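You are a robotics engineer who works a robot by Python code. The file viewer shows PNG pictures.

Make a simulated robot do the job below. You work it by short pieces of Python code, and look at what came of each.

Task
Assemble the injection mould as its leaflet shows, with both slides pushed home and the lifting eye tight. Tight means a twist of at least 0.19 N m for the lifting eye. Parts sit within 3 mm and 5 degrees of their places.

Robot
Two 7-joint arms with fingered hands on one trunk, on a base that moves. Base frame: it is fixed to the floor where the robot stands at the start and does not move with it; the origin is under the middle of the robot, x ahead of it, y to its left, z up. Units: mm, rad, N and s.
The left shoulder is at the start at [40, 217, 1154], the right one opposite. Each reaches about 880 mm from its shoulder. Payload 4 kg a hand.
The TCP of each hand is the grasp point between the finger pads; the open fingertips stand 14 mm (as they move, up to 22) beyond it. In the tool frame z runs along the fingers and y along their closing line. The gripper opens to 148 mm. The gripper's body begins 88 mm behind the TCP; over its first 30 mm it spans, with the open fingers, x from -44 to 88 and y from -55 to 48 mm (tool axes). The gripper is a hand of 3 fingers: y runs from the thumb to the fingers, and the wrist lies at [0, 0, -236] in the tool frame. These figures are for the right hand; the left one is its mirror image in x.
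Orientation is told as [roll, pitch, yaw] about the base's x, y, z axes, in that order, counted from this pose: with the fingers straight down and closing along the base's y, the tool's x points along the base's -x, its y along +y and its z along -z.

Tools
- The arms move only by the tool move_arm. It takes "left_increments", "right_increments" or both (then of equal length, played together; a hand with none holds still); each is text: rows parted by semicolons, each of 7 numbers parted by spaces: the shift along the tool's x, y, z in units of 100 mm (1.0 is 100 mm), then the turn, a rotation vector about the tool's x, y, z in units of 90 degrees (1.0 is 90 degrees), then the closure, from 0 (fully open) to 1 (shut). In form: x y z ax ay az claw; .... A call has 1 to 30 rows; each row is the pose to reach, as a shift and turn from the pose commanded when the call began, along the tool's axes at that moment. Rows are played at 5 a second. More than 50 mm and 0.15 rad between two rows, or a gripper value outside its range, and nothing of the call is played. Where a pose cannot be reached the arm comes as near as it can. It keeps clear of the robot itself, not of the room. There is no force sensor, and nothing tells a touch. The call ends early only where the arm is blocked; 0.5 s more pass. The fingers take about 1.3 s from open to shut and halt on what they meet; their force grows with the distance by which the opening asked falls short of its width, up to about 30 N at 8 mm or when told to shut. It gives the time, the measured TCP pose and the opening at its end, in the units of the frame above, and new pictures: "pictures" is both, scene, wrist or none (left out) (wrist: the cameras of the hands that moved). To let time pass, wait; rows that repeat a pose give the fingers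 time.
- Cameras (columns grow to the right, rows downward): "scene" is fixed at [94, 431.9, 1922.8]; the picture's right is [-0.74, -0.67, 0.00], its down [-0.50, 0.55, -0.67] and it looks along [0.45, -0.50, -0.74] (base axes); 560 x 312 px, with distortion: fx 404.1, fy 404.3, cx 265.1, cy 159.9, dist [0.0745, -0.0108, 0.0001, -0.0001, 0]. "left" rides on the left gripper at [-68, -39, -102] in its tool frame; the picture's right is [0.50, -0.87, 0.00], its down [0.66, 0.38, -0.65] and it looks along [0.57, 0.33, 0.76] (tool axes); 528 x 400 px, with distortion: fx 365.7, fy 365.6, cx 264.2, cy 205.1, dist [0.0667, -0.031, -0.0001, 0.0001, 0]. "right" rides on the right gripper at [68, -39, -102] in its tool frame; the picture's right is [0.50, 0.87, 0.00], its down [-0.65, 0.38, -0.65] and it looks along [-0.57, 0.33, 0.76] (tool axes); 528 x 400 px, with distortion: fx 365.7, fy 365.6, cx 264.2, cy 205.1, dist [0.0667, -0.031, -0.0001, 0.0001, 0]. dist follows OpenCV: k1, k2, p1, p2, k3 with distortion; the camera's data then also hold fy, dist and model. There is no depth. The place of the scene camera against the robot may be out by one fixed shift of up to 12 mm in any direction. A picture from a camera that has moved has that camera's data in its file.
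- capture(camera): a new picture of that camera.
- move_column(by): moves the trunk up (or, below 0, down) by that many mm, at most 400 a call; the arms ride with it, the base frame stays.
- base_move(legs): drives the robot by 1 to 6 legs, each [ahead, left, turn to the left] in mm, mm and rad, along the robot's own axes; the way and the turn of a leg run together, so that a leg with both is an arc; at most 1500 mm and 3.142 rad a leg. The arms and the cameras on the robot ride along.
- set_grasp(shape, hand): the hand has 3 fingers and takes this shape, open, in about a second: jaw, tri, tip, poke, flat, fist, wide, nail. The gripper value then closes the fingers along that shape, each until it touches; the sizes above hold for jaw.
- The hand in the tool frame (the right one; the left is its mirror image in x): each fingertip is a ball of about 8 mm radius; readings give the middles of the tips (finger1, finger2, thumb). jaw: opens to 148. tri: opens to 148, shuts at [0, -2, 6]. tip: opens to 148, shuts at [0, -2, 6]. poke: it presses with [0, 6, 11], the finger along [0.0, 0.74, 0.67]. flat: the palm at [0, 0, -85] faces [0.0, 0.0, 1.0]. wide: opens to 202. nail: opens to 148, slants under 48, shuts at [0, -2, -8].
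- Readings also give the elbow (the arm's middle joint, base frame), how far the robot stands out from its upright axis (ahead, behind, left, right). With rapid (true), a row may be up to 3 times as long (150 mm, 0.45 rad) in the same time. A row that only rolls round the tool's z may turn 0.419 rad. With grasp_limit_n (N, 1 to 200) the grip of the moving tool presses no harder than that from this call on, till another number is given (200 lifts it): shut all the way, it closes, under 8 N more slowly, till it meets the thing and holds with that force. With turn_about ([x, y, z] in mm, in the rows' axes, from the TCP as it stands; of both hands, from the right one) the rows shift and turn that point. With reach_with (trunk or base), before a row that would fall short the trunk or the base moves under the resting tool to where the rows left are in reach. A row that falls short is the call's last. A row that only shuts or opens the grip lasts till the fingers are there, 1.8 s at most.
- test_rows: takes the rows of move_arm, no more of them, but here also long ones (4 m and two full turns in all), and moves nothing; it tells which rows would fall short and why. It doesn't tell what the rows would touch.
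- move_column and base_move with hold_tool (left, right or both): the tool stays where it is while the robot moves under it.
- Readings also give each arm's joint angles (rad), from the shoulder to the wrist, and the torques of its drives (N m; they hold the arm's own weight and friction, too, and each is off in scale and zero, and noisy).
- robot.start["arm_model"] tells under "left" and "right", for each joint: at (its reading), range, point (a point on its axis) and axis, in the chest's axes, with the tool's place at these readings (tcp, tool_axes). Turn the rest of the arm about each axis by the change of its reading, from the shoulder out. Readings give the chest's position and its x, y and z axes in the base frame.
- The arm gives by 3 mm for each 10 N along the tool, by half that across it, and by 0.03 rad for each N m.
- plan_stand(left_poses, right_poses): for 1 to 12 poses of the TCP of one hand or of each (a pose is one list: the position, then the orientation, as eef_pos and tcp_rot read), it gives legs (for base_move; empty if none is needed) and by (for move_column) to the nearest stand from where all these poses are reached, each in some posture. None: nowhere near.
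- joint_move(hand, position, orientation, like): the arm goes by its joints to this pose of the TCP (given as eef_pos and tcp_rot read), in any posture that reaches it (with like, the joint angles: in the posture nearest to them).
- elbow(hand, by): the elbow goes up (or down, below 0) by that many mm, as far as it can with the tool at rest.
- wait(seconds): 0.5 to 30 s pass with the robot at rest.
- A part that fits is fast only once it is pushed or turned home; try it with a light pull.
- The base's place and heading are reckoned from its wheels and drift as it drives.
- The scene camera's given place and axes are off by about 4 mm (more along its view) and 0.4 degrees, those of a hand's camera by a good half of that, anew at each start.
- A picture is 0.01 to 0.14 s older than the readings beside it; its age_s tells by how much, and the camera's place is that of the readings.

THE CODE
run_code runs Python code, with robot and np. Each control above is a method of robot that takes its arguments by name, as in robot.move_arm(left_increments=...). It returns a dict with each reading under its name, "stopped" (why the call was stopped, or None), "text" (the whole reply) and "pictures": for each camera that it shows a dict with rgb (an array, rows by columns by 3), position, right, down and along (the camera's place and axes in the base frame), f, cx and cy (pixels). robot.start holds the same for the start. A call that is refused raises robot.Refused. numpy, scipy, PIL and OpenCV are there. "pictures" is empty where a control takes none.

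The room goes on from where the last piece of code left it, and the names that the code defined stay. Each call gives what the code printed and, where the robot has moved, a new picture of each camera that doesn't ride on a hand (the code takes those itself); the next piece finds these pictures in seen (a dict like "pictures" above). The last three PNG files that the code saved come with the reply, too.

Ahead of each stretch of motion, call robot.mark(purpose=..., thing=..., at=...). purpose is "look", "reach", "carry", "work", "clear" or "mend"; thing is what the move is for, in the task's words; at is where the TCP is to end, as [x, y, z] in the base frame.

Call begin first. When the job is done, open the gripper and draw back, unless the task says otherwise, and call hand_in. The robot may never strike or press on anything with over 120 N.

Request:
begin()

```text
The code runs in /workdir/runs/start0.
time_s: 0.0
left_eef_pos: [452.8, 10.4, 1151.8]
left_tcp_rot: [0.001, 0.002, -0.001]
left_grip_width: 147.8
left_shape: jaw
left_fingertips: [[-71.4, 41.5, 6.2], [70.9, 41.5, 5.6], [1.3, -81.4, 6.0]]
left_joint angles: [2.087, 0.229, -1.56, 1.511, -1.81, 2.131, -0.981]
left_joint torques: [16.05, 1.51, 6.72, -3.49, -0.14, -0.07, 0.01]
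left_elbow: [354.9, 269.7, 1332.5]
right_eef_pos: [188.3, -579.7, 1163.1]
right_tcp_rot: [0.0, 0.002, -0.001]
right_grip_width: 147.9
right_shape: jaw
right_fingertips: [[72.0, 40.9, 6.7], [-70.7, 41.8, 6.2], [0.0, -82.2, 5.9]]
right_joint angles: [2.066, 0.309, 1.068, 1.765, 0.243, 2.224, -1.471]
right_joint torques: [14.07, -6.22, -8.25, -3.18, -0.16, 0.06, 0.09]
right_elbow: [331.4, -350.7, 1328.0]
trunk travel left (down, up): [-325.0, 181.0]
robot x, y, heading: [-1.0, 1.5, 0.001]
stands out: [547.0, 276.0, 328.0, 670.0]
chest position: [3.9, -1.5, 1153.3]
chest axes: [[1.0, 0.0, -0.0041], [0.0, 1.0, 0.0015], [0.0041, -0.0015, 1.0]]
at 0 s; pictures: scene
```

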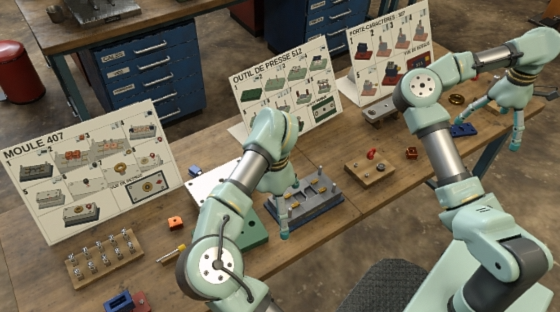

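```python
import numpy as np, cv2
from PIL import Image
print(robot.start.keys())
print(robot.start['arm_model'])
def save(p,name,s=2,crop=None):
    a=p['rgb'] if isinstance(p,dict) else p
    im=Image.fromarray(np.asarray(a).astype(np.uint8))
    if crop: im=im.crop(crop)
    im=im.resize((int(im.width*s),int(im.height*s)),Image.LANCZOS); im.save(name)
P={}
for c in ['scene','left','right']:
    r=robot.capture(camera=c)
    P[c]=r['pictures'][c]
    print({k:v for k,v in P[c].items() if k!='rgb'})
    save(P[c],c+'.png',3 if c=='scene' else 2)
print(r.keys())
```

```text
dict_keys(['stopped', 'text', 'time_s', 'left_eef_pos', 'left_tcp_rot', 'left_grip_width', 'left_shape', 'left_fingertips', 'left_joint angles', 'left_joint torques', 'left_elbow', 'right_eef_pos', 'right_tcp_rot', 'right_grip_width', 'right_shape', 'right_fingertips', 'right_joint angles', 'right_joint torques', 'right_elbow', 'trunk travel left (down, up)', 'robot x, y, heading', 'stands out', 'chest position', 'chest axes', 'pictures', 'arm_model'])
{'left': {'at': [2.08741, 0.22811, -1.56015, 1.51128, -1.80956, 2.13052, -0.9814], 'range': [[-1.15192, 2.96706], [-0.40143, 2.56563], [-2.56563, 2.56563], [0.03491, 2.51327], [-2.86234, 2.86234], [-2.86234, 2.86234], [-3.00197, 3.00197]], 'point': [[35.3, 148.2, 0.7], [35.3, 218.3, 0.6], [127.9, 243.2, 53.7], [349.6, 271.9, 181.2], [396.0, 195.3, 209.0], [441.5, 14.2, 237.7], [441.9, 14.0, 182.7]], 'axis': [[0.0, -1.0, 0.0015], [-0.4975, 0.0013, 0.8674], [-0.845, -0.2269, -0.4843], [0.4996, -0.0117, -0.8662], [-0.2407, 0.9587, -0.1518], [0.4774, 0.7211, 0.5021], [-0.0072, 0.0022, 1.0]], 'slides': [False, False, False, False, False, False, False], 'tcp': [443.2, 13.7, 2.0], 'tool_axes': [[-1.0, -0.0003, -0.0072], [-0.0003, 1.0, -0.0022], [0.0072, -0.0022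, -1.0]]}, 'right': {'at': [2.06717, 0.30857, 1.06797, 1.7647, 0.24278, 2.22407, -1.47201], 'range': [[-1.15192, 2.96706], [-0.40143, 2.56563], [-2.56563, 2.56563], [0.03491, 2.51327], [-2.86234, 2.86234], [-2.86234, 2.86234], [-3.00197, 3.00197]], 'point': [[35.3, -144.6, 1.2], [35.3, -214.8, 1.3], [126.9, -248.0, 51.4], [326.6, -350.5, 177.4], [293.7, -431.9, 210.6], [177.2, -575.5, 248.9], [177.6, -575.6, 193.9]], 'axis': [[0.0, -1.0, 0.0015], [0.4798, -0.0014, -0.8774], [0.8359, -0.303, 0.4576], [0.292, -0.4604, -0.8383], [-0.617, -0.7604, 0.2027], [0.089, -0.8627, -0.4978], [0.0071, -0.002, -1.0]], 'slides': [False, False, False, False, False, False, False], 'tcp': [178.9, -576.0, 13.2], 'tool_axes': [[-1.0, 0.0, -0.0071], [0.0, 1.0, -0.002], [0.0071, -0.002, -1.0]]}}
{'position': array([  94. ,  431.9, 1922.8]), 'right': array([-0.743 , -0.6693,  0.    ]), 'down': array([-0.4968,  0.5514, -0.6702]), 'along': array([ 0.4486, -0.4979, -0.7422]), 'f': 404.1, 'cx': 265.1, 'cy': 159.9, 'fy': 404.3, 'dist': array([ 0.0745, -0.0108,  0.0001, -0.0001,  0.    ]), 'model': 'radial', 'age_s': 0.034}
{'position': array([ 521. ,  -29.5, 1252.3]), 'right': array([-4.998e-01, -8.661e-01, -5.000e-04]), 'down': array([-0.6559,  0.3781,  0.6534]), 'along': array([-0.5658,  0.327 , -0.757 ]), 'f': 365.7, 'cx': 264.2, 'cy': 205.1, 'fy': 365.6, 'dist': array([ 0.0667, -0.031 , -0.0001,  0.0001,  0.    ]), 'model': 'radial', 'age_s': 0.027}
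{'position': array([ 121.4, -617.6, 1264.2]), 'right': array([-0.5005,  0.8657,  0.0026]), 'down': array([0.6559, 0.3772, 0.6538]), 'along': array([ 0.5651,  0.3289, -0.7566]), 'f': 365.7, 'cx': 264.2, 'cy': 205.1, 'fy': 365.6, 'dist': array([ 0.0667, -0.031 , -0.0001,  0.0001,  0.    ]), 'model': 'radial', 'age_s': 0.033}
dict_keys(['stopped', 'text', 'taken', 'pictures'])
at 0 s; pictures: scene.png, left.png, right.png
```

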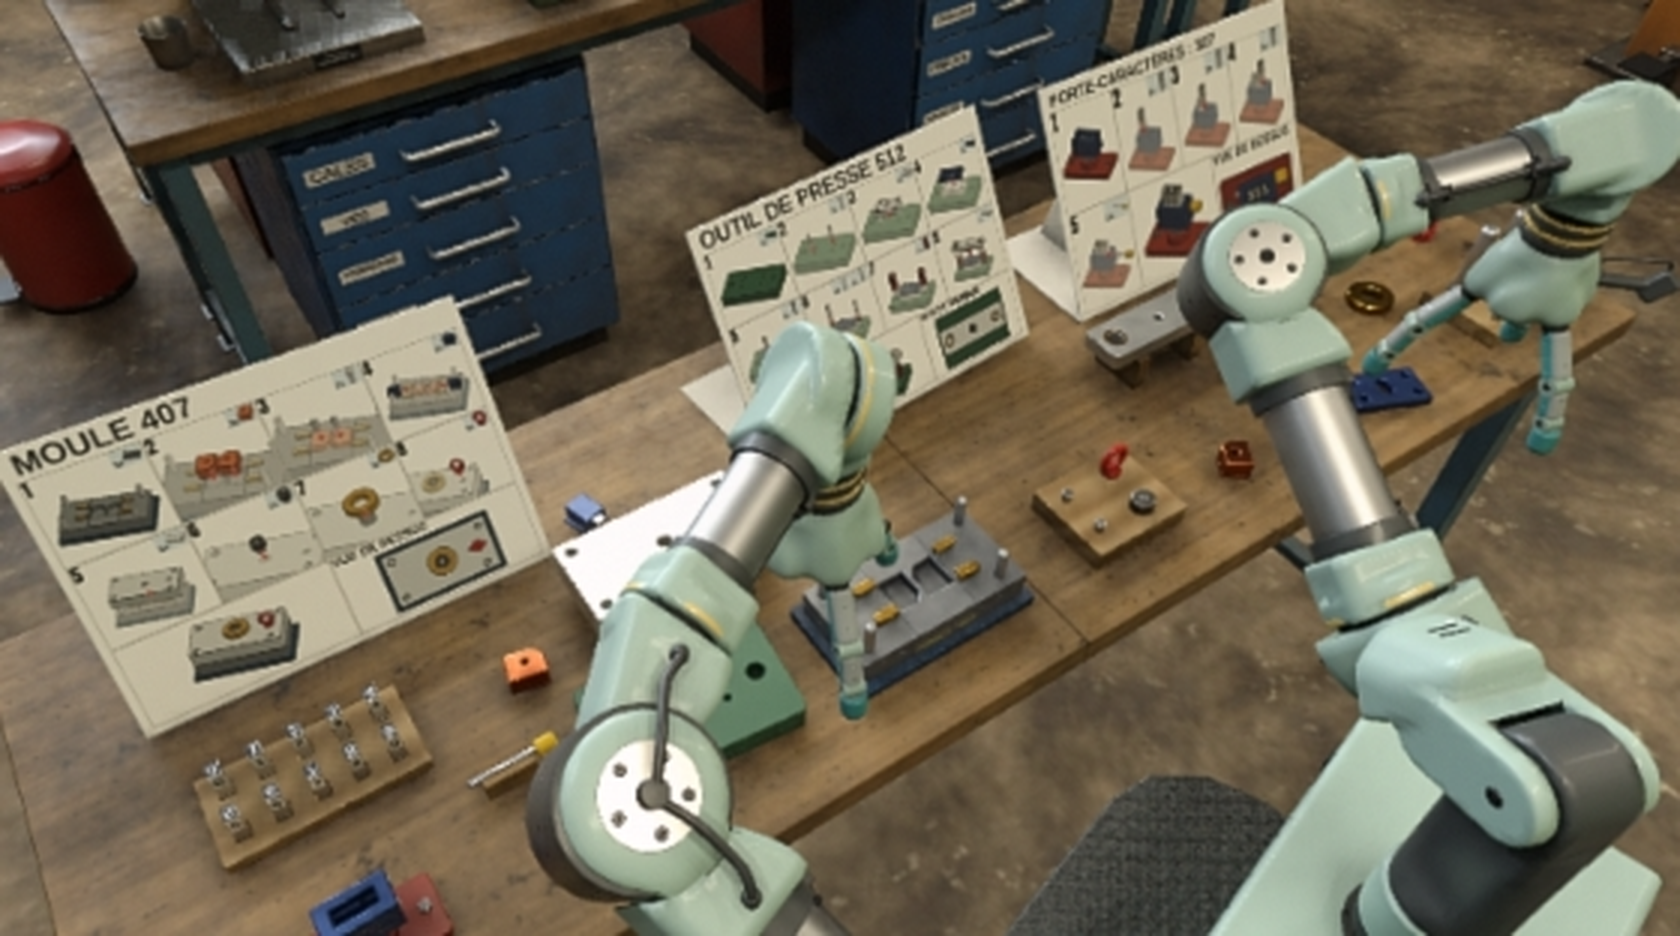

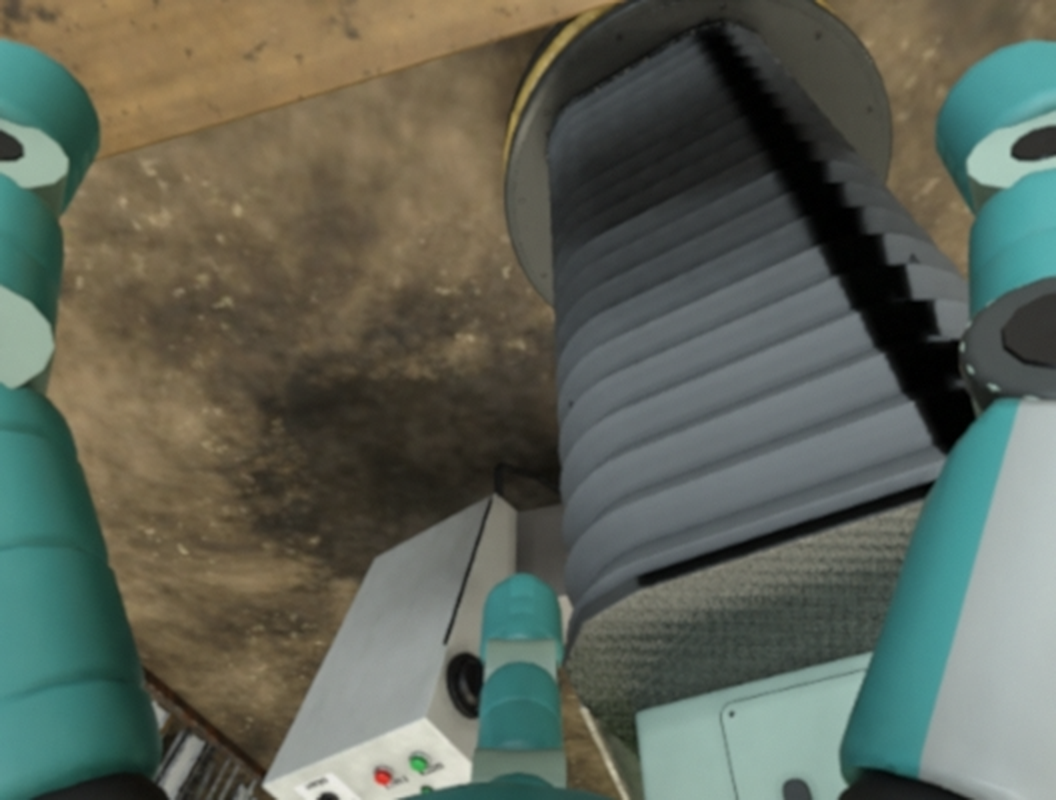

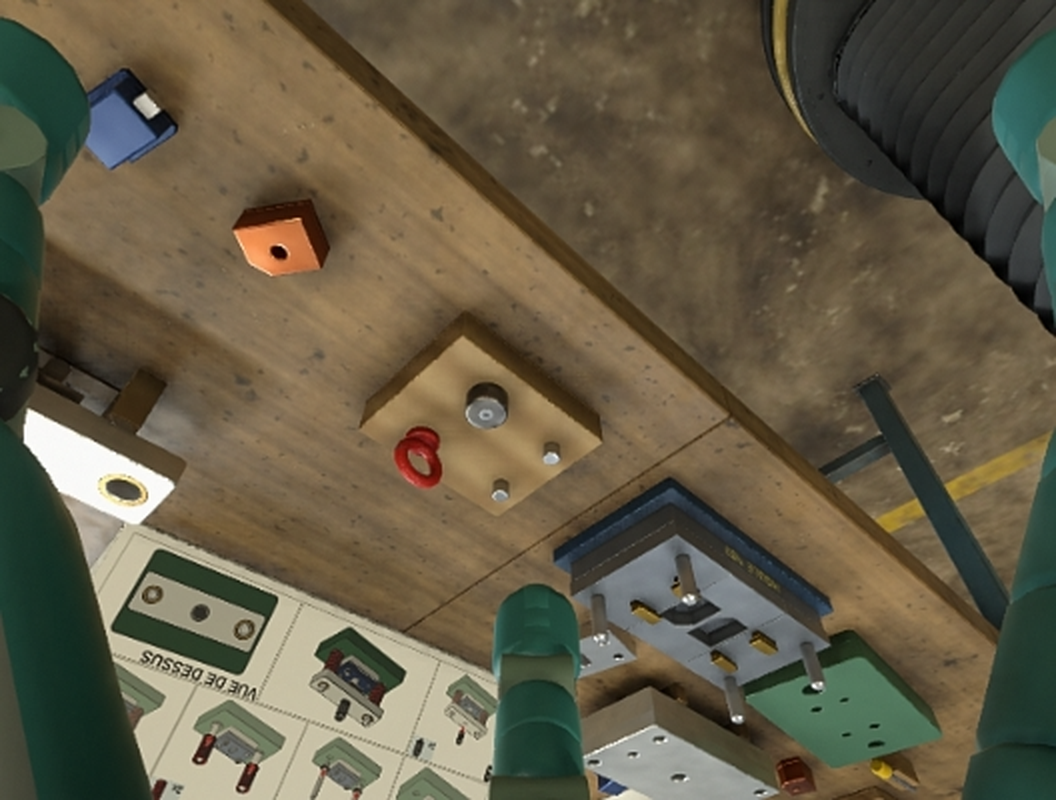

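```python
save(P['scene'],'a.png',8,(0,90,195,255))
save(P['scene'],'b.png',7,(150,120,420,290))
save(P['right'],'c.png',5,(250,220,528,400))
```

```text
at 0 s; pictures: a.png, b.png, c.png
```

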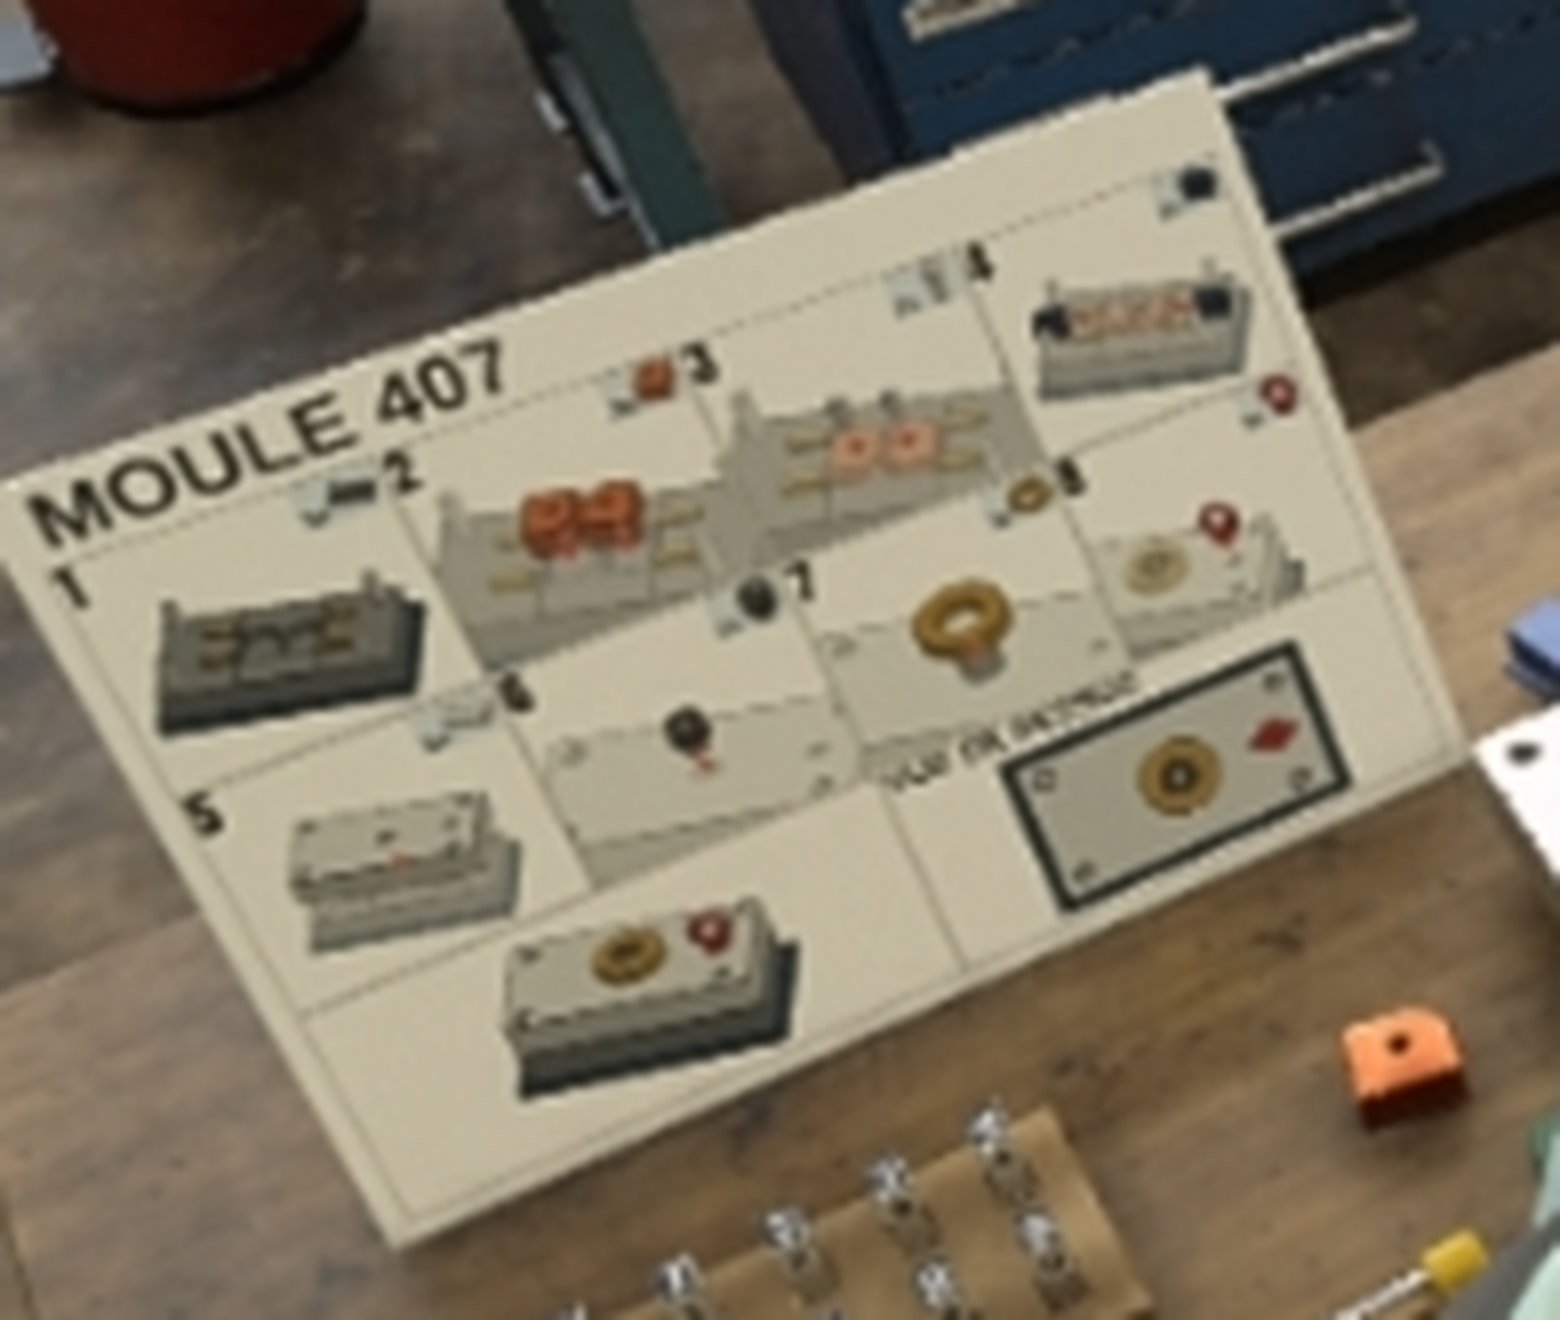

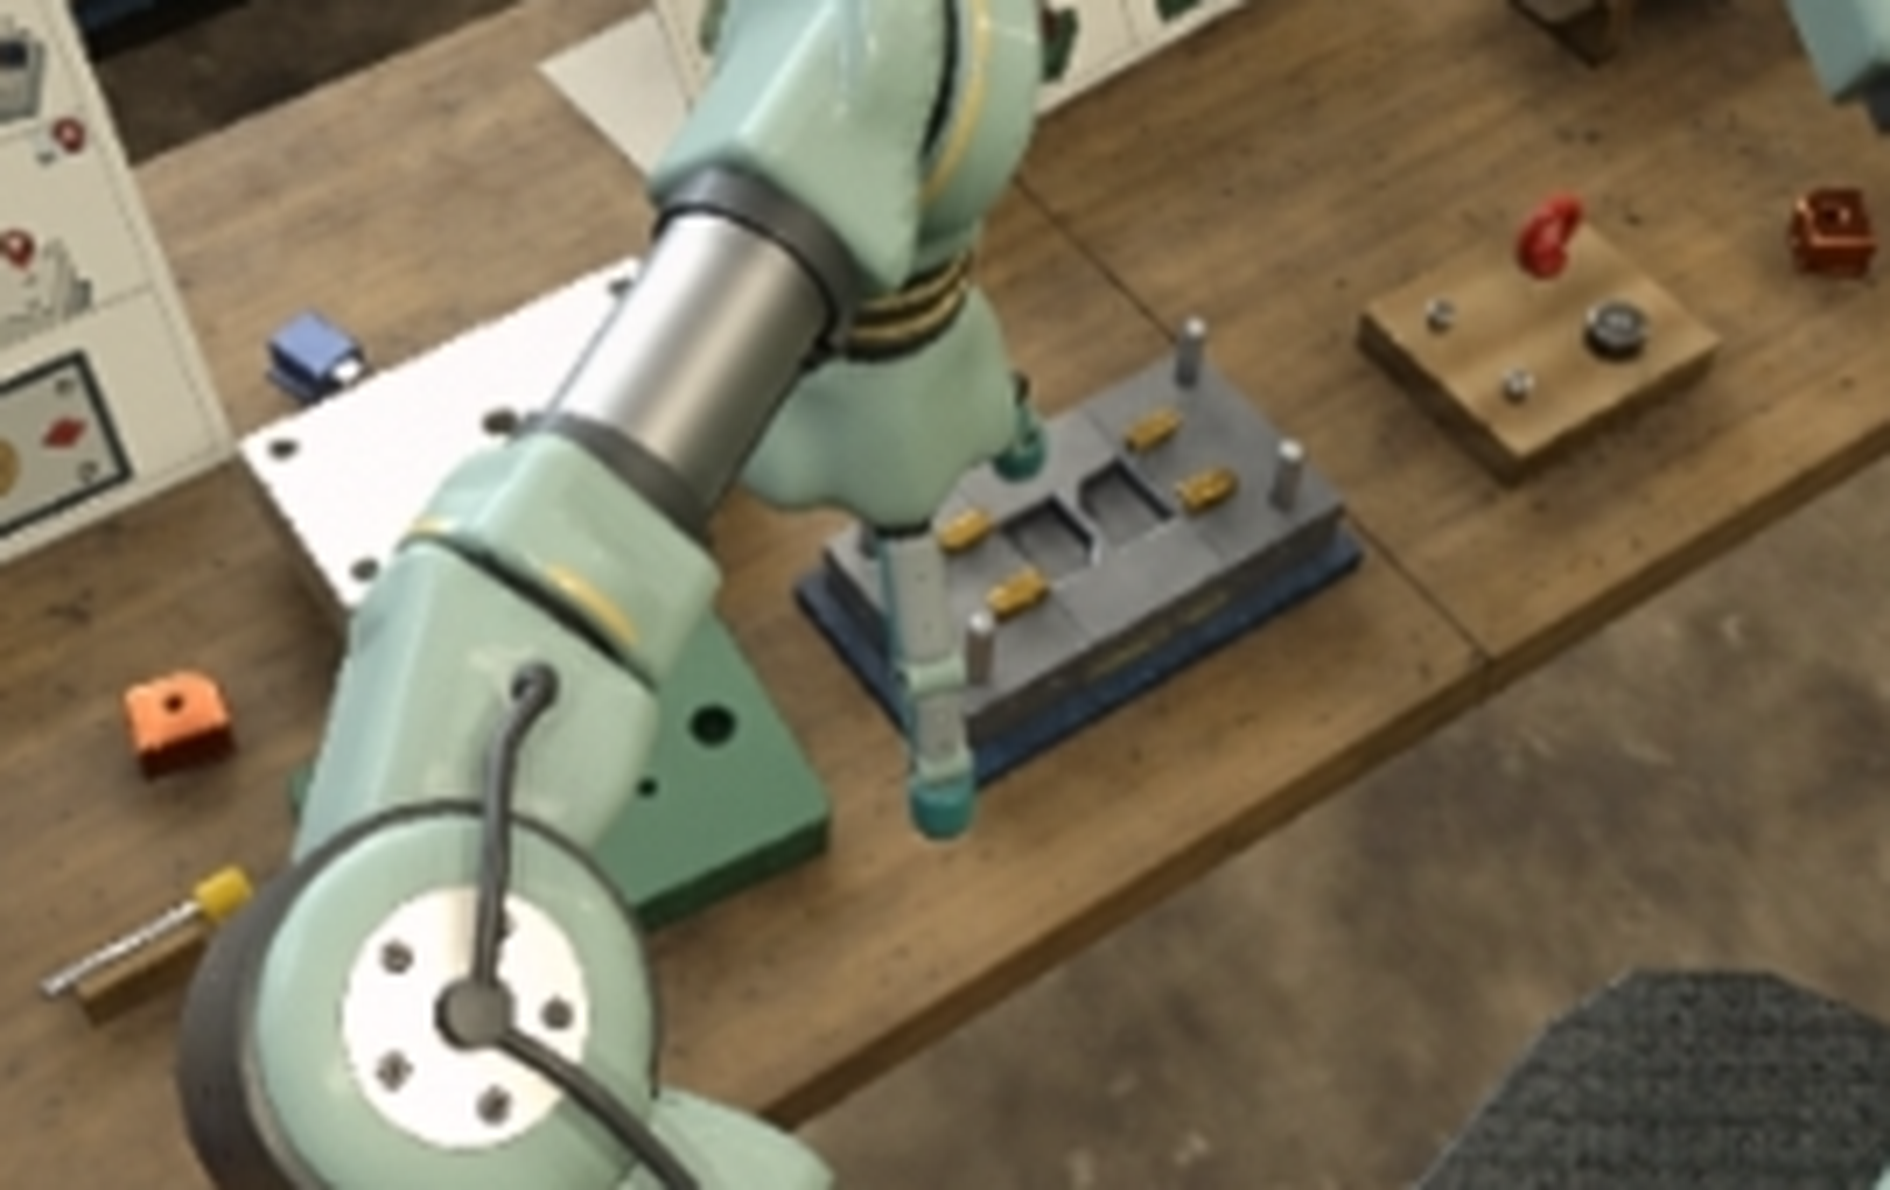

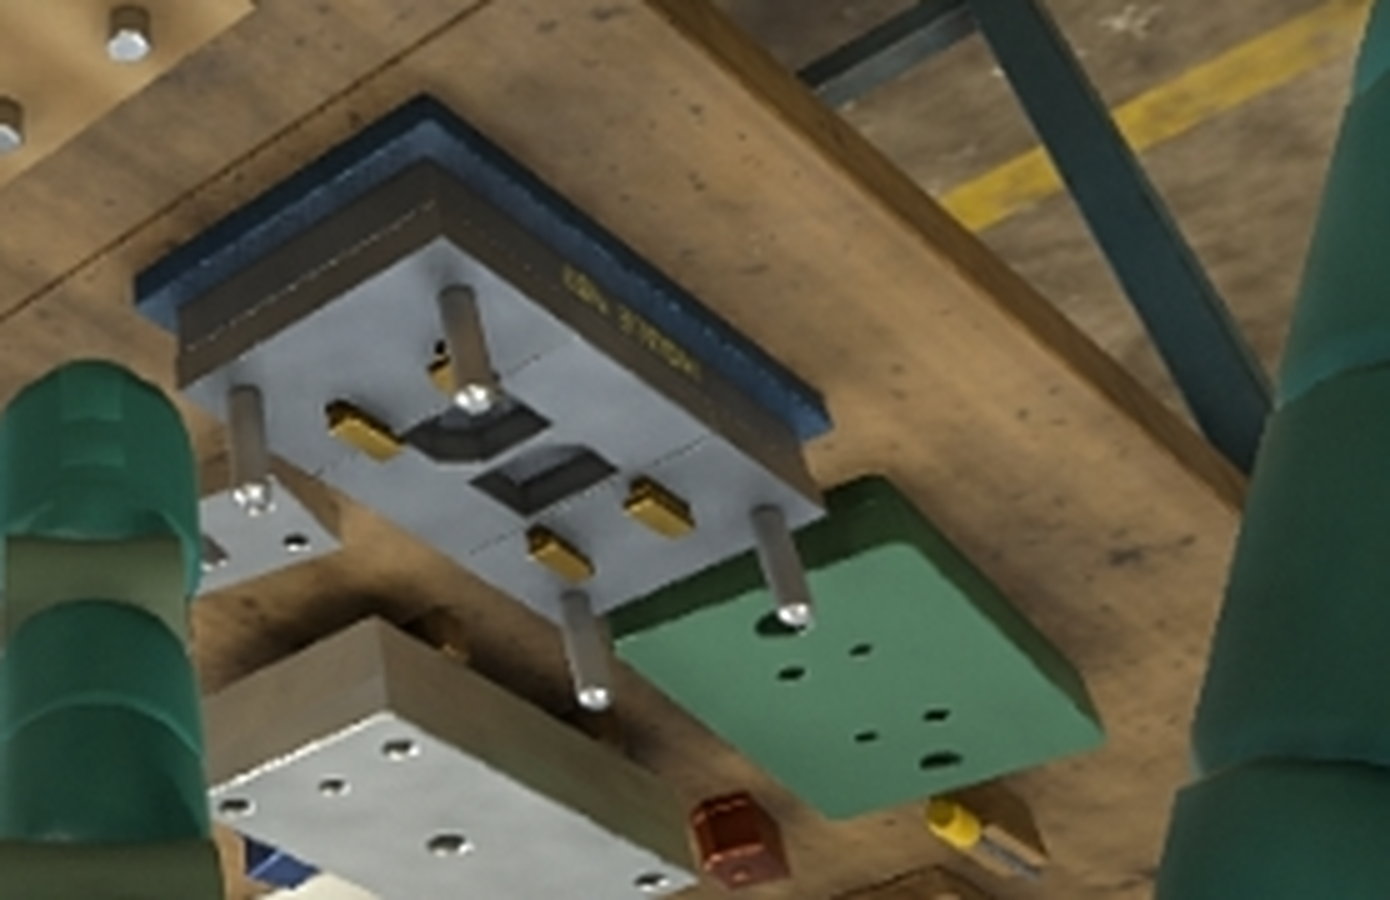

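```python
from scipy.spatial.transform import Rotation as Rot
from scipy.optimize import least_squares
def K(p): return np.array([[p['f'],0,p['cx']],[0,p.get('fy',p['f']),p['cy']],[0,0,1.]])
def Rc(p):
    M=np.array([p['right'],p['down'],p['along']],float).T
    U,S,Vt=np.linalg.svd(M); return U@Vt
def ray(p,uv):
    n=cv2.undistortPoints(np.array([[uv]],float),K(p),np.array(p['dist'],float))[0,0]
    d=Rc(p)@np.array([n[0],n[1],1.]); return np.array(p['position'],float),d/np.linalg.norm(d)
def onz(p,uv,z):
    o,d=ray(p,uv); return o+d*(z-o[2])/d[2]
def proj(p,X):
    X=np.atleast_2d(np.array(X,float)); c=(X-p['position'])@Rc(p)
    x=c[:,0]/c[:,2]; y=c[:,1]/c[:,2]; r2=x*x+y*y; k1,k2,p1,p2,k3=p['dist']
    f=1+k1*r2+k2*r2*r2+k3*r2**3
    xd=x*f+2*p1*x*y+p2*(r2+2*x*x); yd=y*f+p1*(r2+2*y*y)+2*p2*x*y
    return np.c_[p['f']*xd+p['cx'],p.get('fy',p['f'])*yd+p['cy']]
def tri(*obs):
    A=np.zeros((3,3));b=np.zeros(3);rs=[]
    for p,uv in obs:
        o,d=ray(p,uv);M=np.eye(3)-np.outer(d,d);A+=M;b+=M@o;rs.append((o,M))
    X=np.linalg.solve(A,b); return X,[round(float(np.linalg.norm(M@(X-o))),1) for o,M in rs]
np.set_printoptions(precision=2,suppress=True,linewidth=160)
S0=P['scene'];R0=P['right']
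def sb(x,y): return (150+(x+.5)/7-.5,120+(y+.5)/7-.5)
def rc(x,y): return (250+(x+.5)/5-.5,220+(y+.5)/5-.5)
def r2(x,y): return ((x+.5)/2-.5,(y+.5)/2-.5)
pairs={'pillarFR':(sb(1290,452),rc(472,398)),'pillarBR':(sb(1193,328),rc(252,497)),'pillarFL':(sb(980,624),rc(793,613)),
'baseFRtop':(sb(1360,545),rc(428,117)),'seam edge':(sb(1490,660),r2(730,418)),'pinA':(sb(1518,381),r2(551,457)),'pinB':(sb(1440,311),r2(500,493)),
'bush':(sb(1617,322),r2(487,414)),'insertR hole':(sb(1833,212),r2(279,252)),'topplate FL hole':(sb(364,569),rc(652,880)),'topplate c':(sb(500,421),rc(446,844)),'topplate BR':(sb(622,287),rc(234,805)),'green':(sb(712,723),rc(780,625)),
'blockcorner':(sb(1718,340),r2(466,335)),'blockcorner2':(sb(1515,462),r2(602,440))}
for k,(a,b) in pairs.items(): print(k,*tri((S0,a),(R0,b)))
```

```text
pillarFR [ 457.82 -288.35  948.04] [1.0, 1.0]
pillarBR [ 531.84 -316.45  949.61] [1.3, 1.3]
pillarFL [ 498.87 -125.26  949.48] [1.6, 1.6]
baseFRtop [ 426.61 -316.31  877.18] [3.3, 3.3]
seam edge [ 354.23 -313.29  863.84] [0.6, 0.6]
pinA [ 420.3  -426.86  904.19] [0.9, 0.9]
pinB [ 471.34 -439.59  903.33] [1.6, 1.6]
bush [ 404.05 -485.23  908.82] [1.1, 1.1]
insertR hole [ 369.53 -636.67  890.33] [0.9, 0.9]
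topplate FL hole [724.26  18.7  926.  ] [3.1, 3.1]
topplate c [741.29 -78.34 925.74] [2.5, 2.5]
topplate BR [ 758.09 -173.94  924.99] [2.6, 2.6]
green [572.84 -39.25 896.03] [2.3, 2.3]
blockcorner [ 366.65 -520.88  893.21] [1.9, 1.9]
blockcorner2 [ 399.78 -396.72  889.55] [0.5, 0.5]
at 0 s; pictures: none, as the robot has not moved
```

```python
from PIL import ImageDraw
def ortho(p,z,xr,yr,s=1.0,name=None,grid=50,interp=cv2.INTER_CUBIC):
    # rows: x decreasing, cols: y decreasing
    xs=np.arange(xr[1],xr[0],-1/s); ys=np.arange(yr[1],yr[0],-1/s)
    Y,X=np.meshgrid(ys,xs)
    pts=np.c_[X.ravel(),Y.ravel(),np.full(X.size,z)]
    uv=proj(p,pts); c=(pts-p['position'])@Rc(p)
    bad=(c[:,2]<=1)|(np.hypot(c[:,0],c[:,1])/np.maximum(c[:,2],1e-6)>1.1); uv[bad]=-100
    uv=uv.reshape(X.shape+(2,)).astype(np.float32)
    a=cv2.remap(np.asarray(p['rgb']).astype(np.uint8),uv[...,0],uv[...,1],interp)
    im=Image.fromarray(a); d=ImageDraw.Draw(im)
    if grid:
        for x in np.arange(np.ceil(xr[0]/grid)*grid,xr[1],grid):
            r=(xr[1]-x)*s; d.line([(0,r),(8,r)],fill=(255,255,0)); d.text((10,r-5),'%d'%x,fill=(255,255,0))
            for y in np.arange(np.ceil(yr[0]/grid)*grid,yr[1],grid):
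                cc=(yr[1]-y)*s; d.line([(cc-2,r),(cc+2,r)],fill=(0,255,255)); d.line([(cc,r-2),(cc,r+2)],fill=(0,255,255))
        for y in np.arange(np.ceil(yr[0]/grid)*grid,yr[1],grid):
            cc=(yr[1]-y)*s; d.line([(cc,0),(cc,8)],fill=(255,255,0)); d.text((cc-8,10),'%d'%y,fill=(255,255,0))
    if name: im.save(name)
    return im
ortho(S0,880,(100,1100),(-1300,500),1.0,'a.png',100)
ortho(R0,890,(250,850),(-850,150),1.6,'b.png',50)
save(S0,'c.png',8,(400,40,560,180))
```

```text
at 0 s; pictures: a.png, b.png, c.png
```

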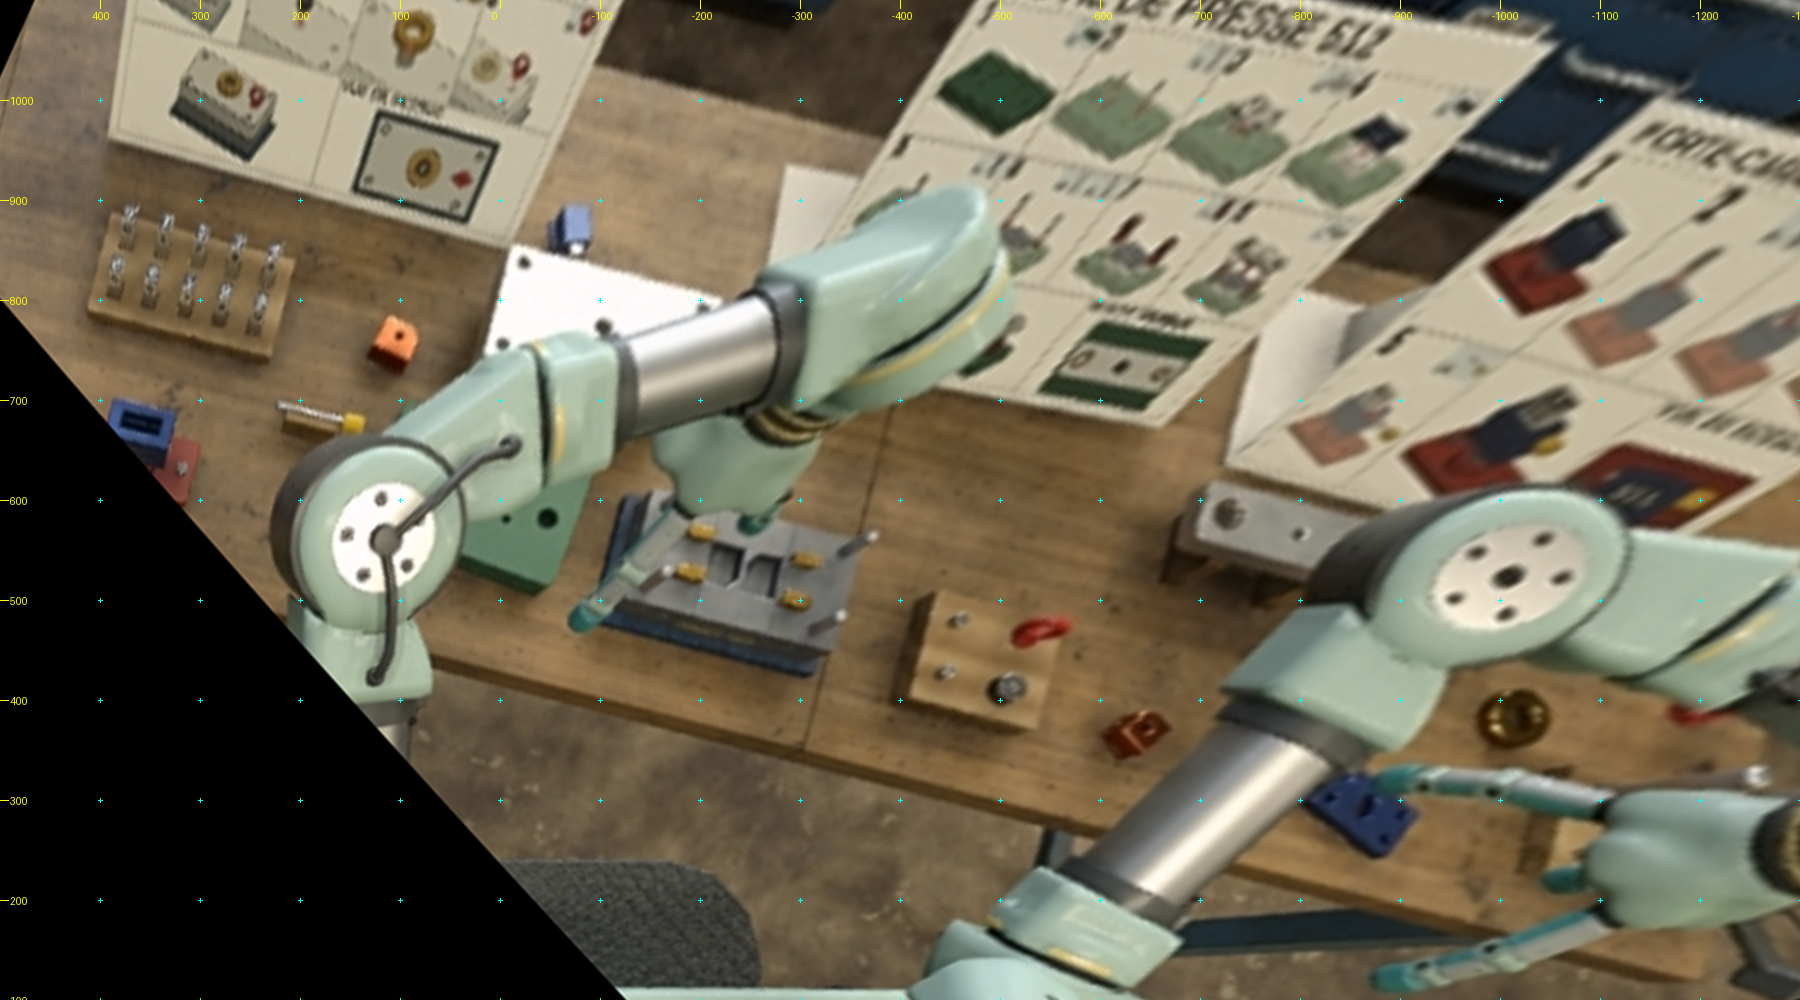

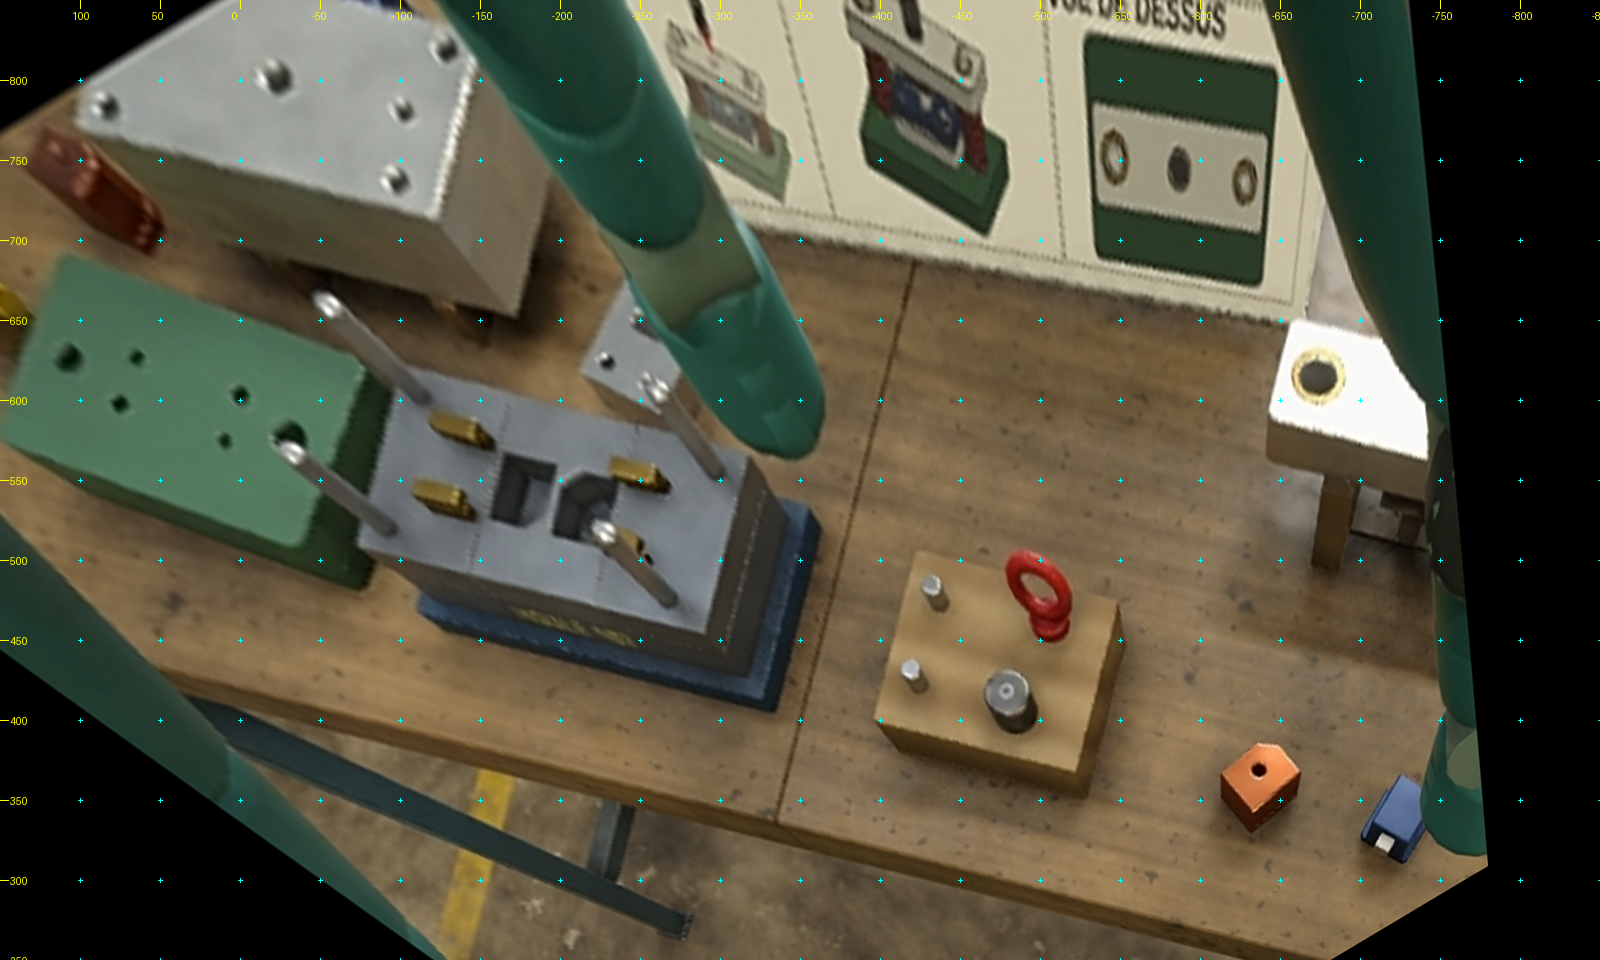

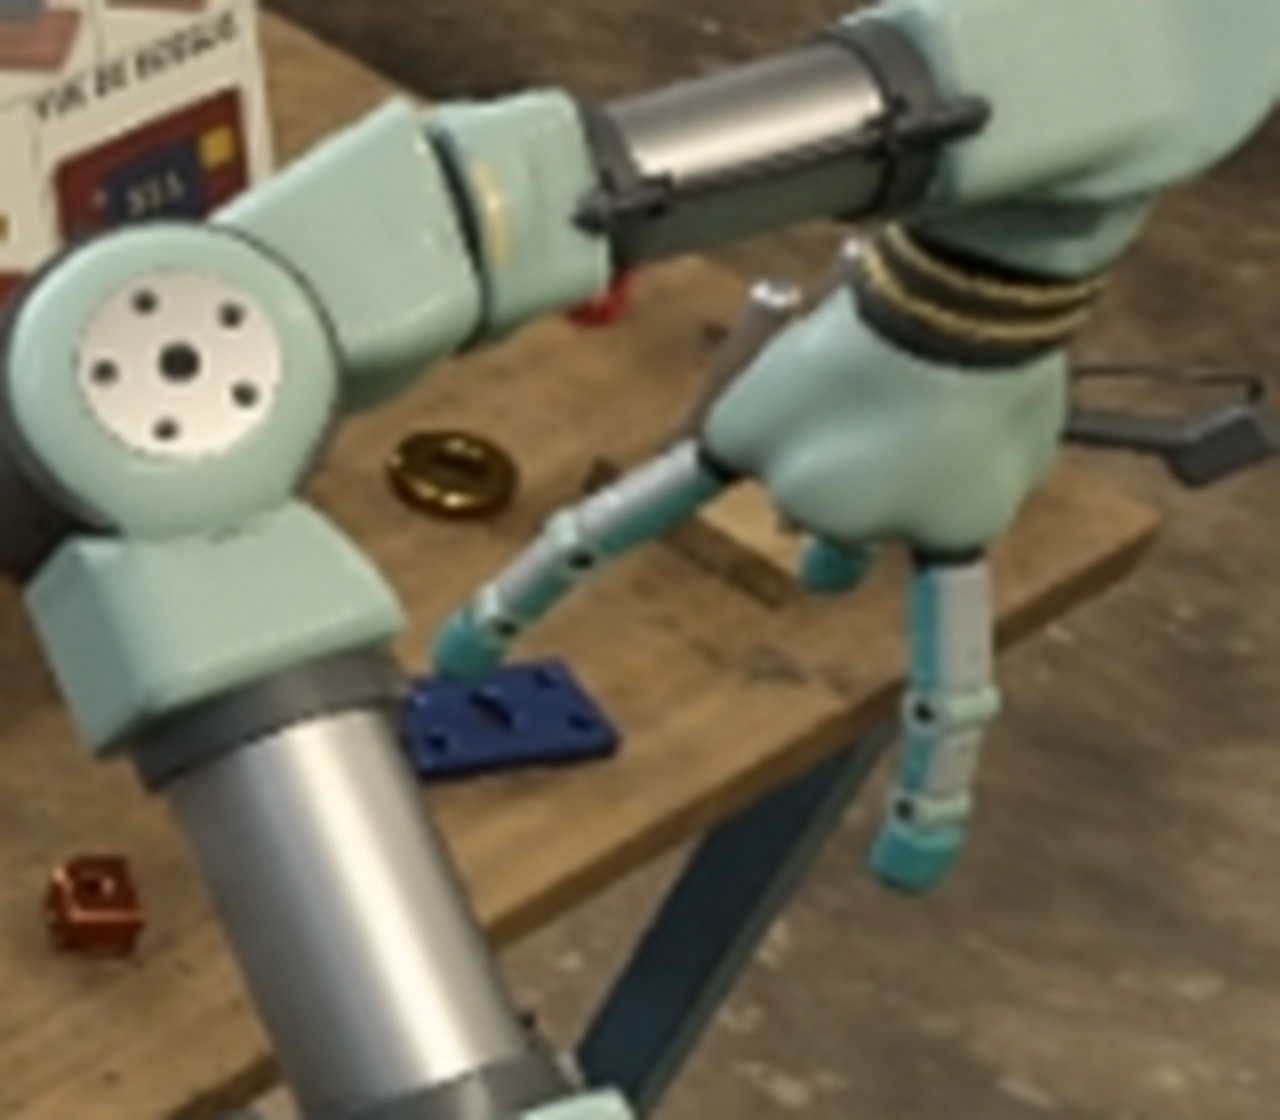

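```python
L0=P['left']
def s3(x,y): return ((x+.5)/3-.5,(y+.5)/3-.5)
print('leg foot',onz(R0,r2(872,380),0))
print('leg R', [onz(S0,s3(1420,535),z) for z in (0,200,400)], onz(S0,s3(1285,545),100))
for z in (50,100,150,200): print('base rim',z,onz(L0,r2(505,170),z),onz(L0,r2(590,12),z),onz(R0,r2(765,20),z),onz(R0,r2(830,160),z))
for z in (800,850,900,950,1000): print('col top',z,onz(S0,s3(1150,778),z),onz(S0,s3(1210,778),z),onz(S0,s3(1015,930),z),'|',onz(L0,r2(570,640),z),onz(L0,r2(920,500),z))
# bench edge
for uv in [s3(790,838),s3(1087,642),s3(1632,312)]: print(onz(S0,uv,864))
# leaflet bottom corners
for uv in [s3(150,736),s3(550,552),s3(1027,335)]: print('leaf',onz(S0,uv,864))
print(robot.plan_stand(left_poses=[[750,110,885,0,0,2.9],[870,-70,880,0,0,2.9],[515,-220,930,0,0,2.9]],right_poses=[[365,-637,885,0,0,0],[515,-220,930,0,0,0],[380,-1010,880,0,0,0]]))
print(robot.plan_stand(left_poses=[[750,110,885,0,0,2.9],[870,-70,880,0,0,2.9],[515,-220,930,0,0,2.9]],right_poses=[[365,-637,885,0,0,0],[515,-220,930,0,0,0]]))
```

```text
leg foot [616.04 536.18   0.  ]
leg R [array([  222.04, -1591.13,     0.  ]), array([  208.72, -1380.71,   200.  ]), array([  195.41, -1170.28,   400.  ])] [  390.65 -1293.47   100.  ]
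base rim 50 [105.89 257.21  50.  ] [243.92  28.2   50.  ] [ 191.64 -169.5    50.  ] [296.91  69.45  50.  ]
base rim 100 [123.15 245.29 100.  ] [255.44  25.8  100.  ] [ 188.75 -187.95  100.  ] [289.68  41.16 100.  ]
base rim 150 [140.42 233.36 150.  ] [266.96  23.4  150.  ] [ 185.85 -206.4   150.  ] [282.45  12.86 150.  ]
base rim 200 [157.68 221.44 200.  ] [278.49  21.   200.  ] [ 182.96 -224.86  200.  ] [275.23 -15.43 200.  ]
col top 800 [ 234.87 -259.88  800.  ] [ 190.71 -300.61  800.  ] [246.73 -40.45 800.  ] | [-131.23  294.48  800.  ] [-83.61 -84.86 800.  ]
col top 850 [ 228.6  -229.07  850.  ] [ 186.4  -267.99  850.  ] [239.93 -19.42 850.  ] | [-59.13 258.67 850.  ] [-16.77 -78.74 850.  ]
col top 900 [ 222.32 -198.27  900.  ] [ 182.09 -235.37  900.  ] [233.12   1.62 900.  ] | [ 12.97 222.85 900.  ] [ 50.07 -72.62 900.  ]
col top 950 [ 216.05 -167.46  950.  ] [ 177.79 -202.75  950.  ] [226.32  22.65 950.  ] | [ 85.07 187.04 950.  ] [116.9 -66.5 950. ]
col top 1000 [ 209.78 -136.66 1000.  ] [ 173.48 -170.13 1000.  ] [ 219.52   43.68 1000.  ] | [ 157.17  151.22 1000.  ] [ 183.74  -60.38 1000.  ]
[440.4   56.09 864.  ]
[ 356.12 -313.14  864.  ]
[  125.32 -1223.83   864.  ]
leaf [976.62 389.24 864.  ]
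leaf [866.18 -15.34 864.  ]
leaf [ 681.26 -673.06  864.  ]
{'stopped': None, 'text': 'legs: [[225.0, -225.0, 0.0], [0.0, 0.0, -0.262]]\nby: -200.0', 'legs': [[225.0, -225.0, 0.0], [0.0, 0.0, -0.262]], 'by': -200.0, 'pictures': {}}
{'stopped': None, 'text': 'legs: [[225.0, -150.0, 0.0], [0.0, 0.0, -0.524]]\nby: -200.0', 'legs': [[225.0, -150.0, 0.0], [0.0, 0.0, -0.524]], 'by': -200.0, 'pictures': {}}
at 0 s; pictures: scene
```

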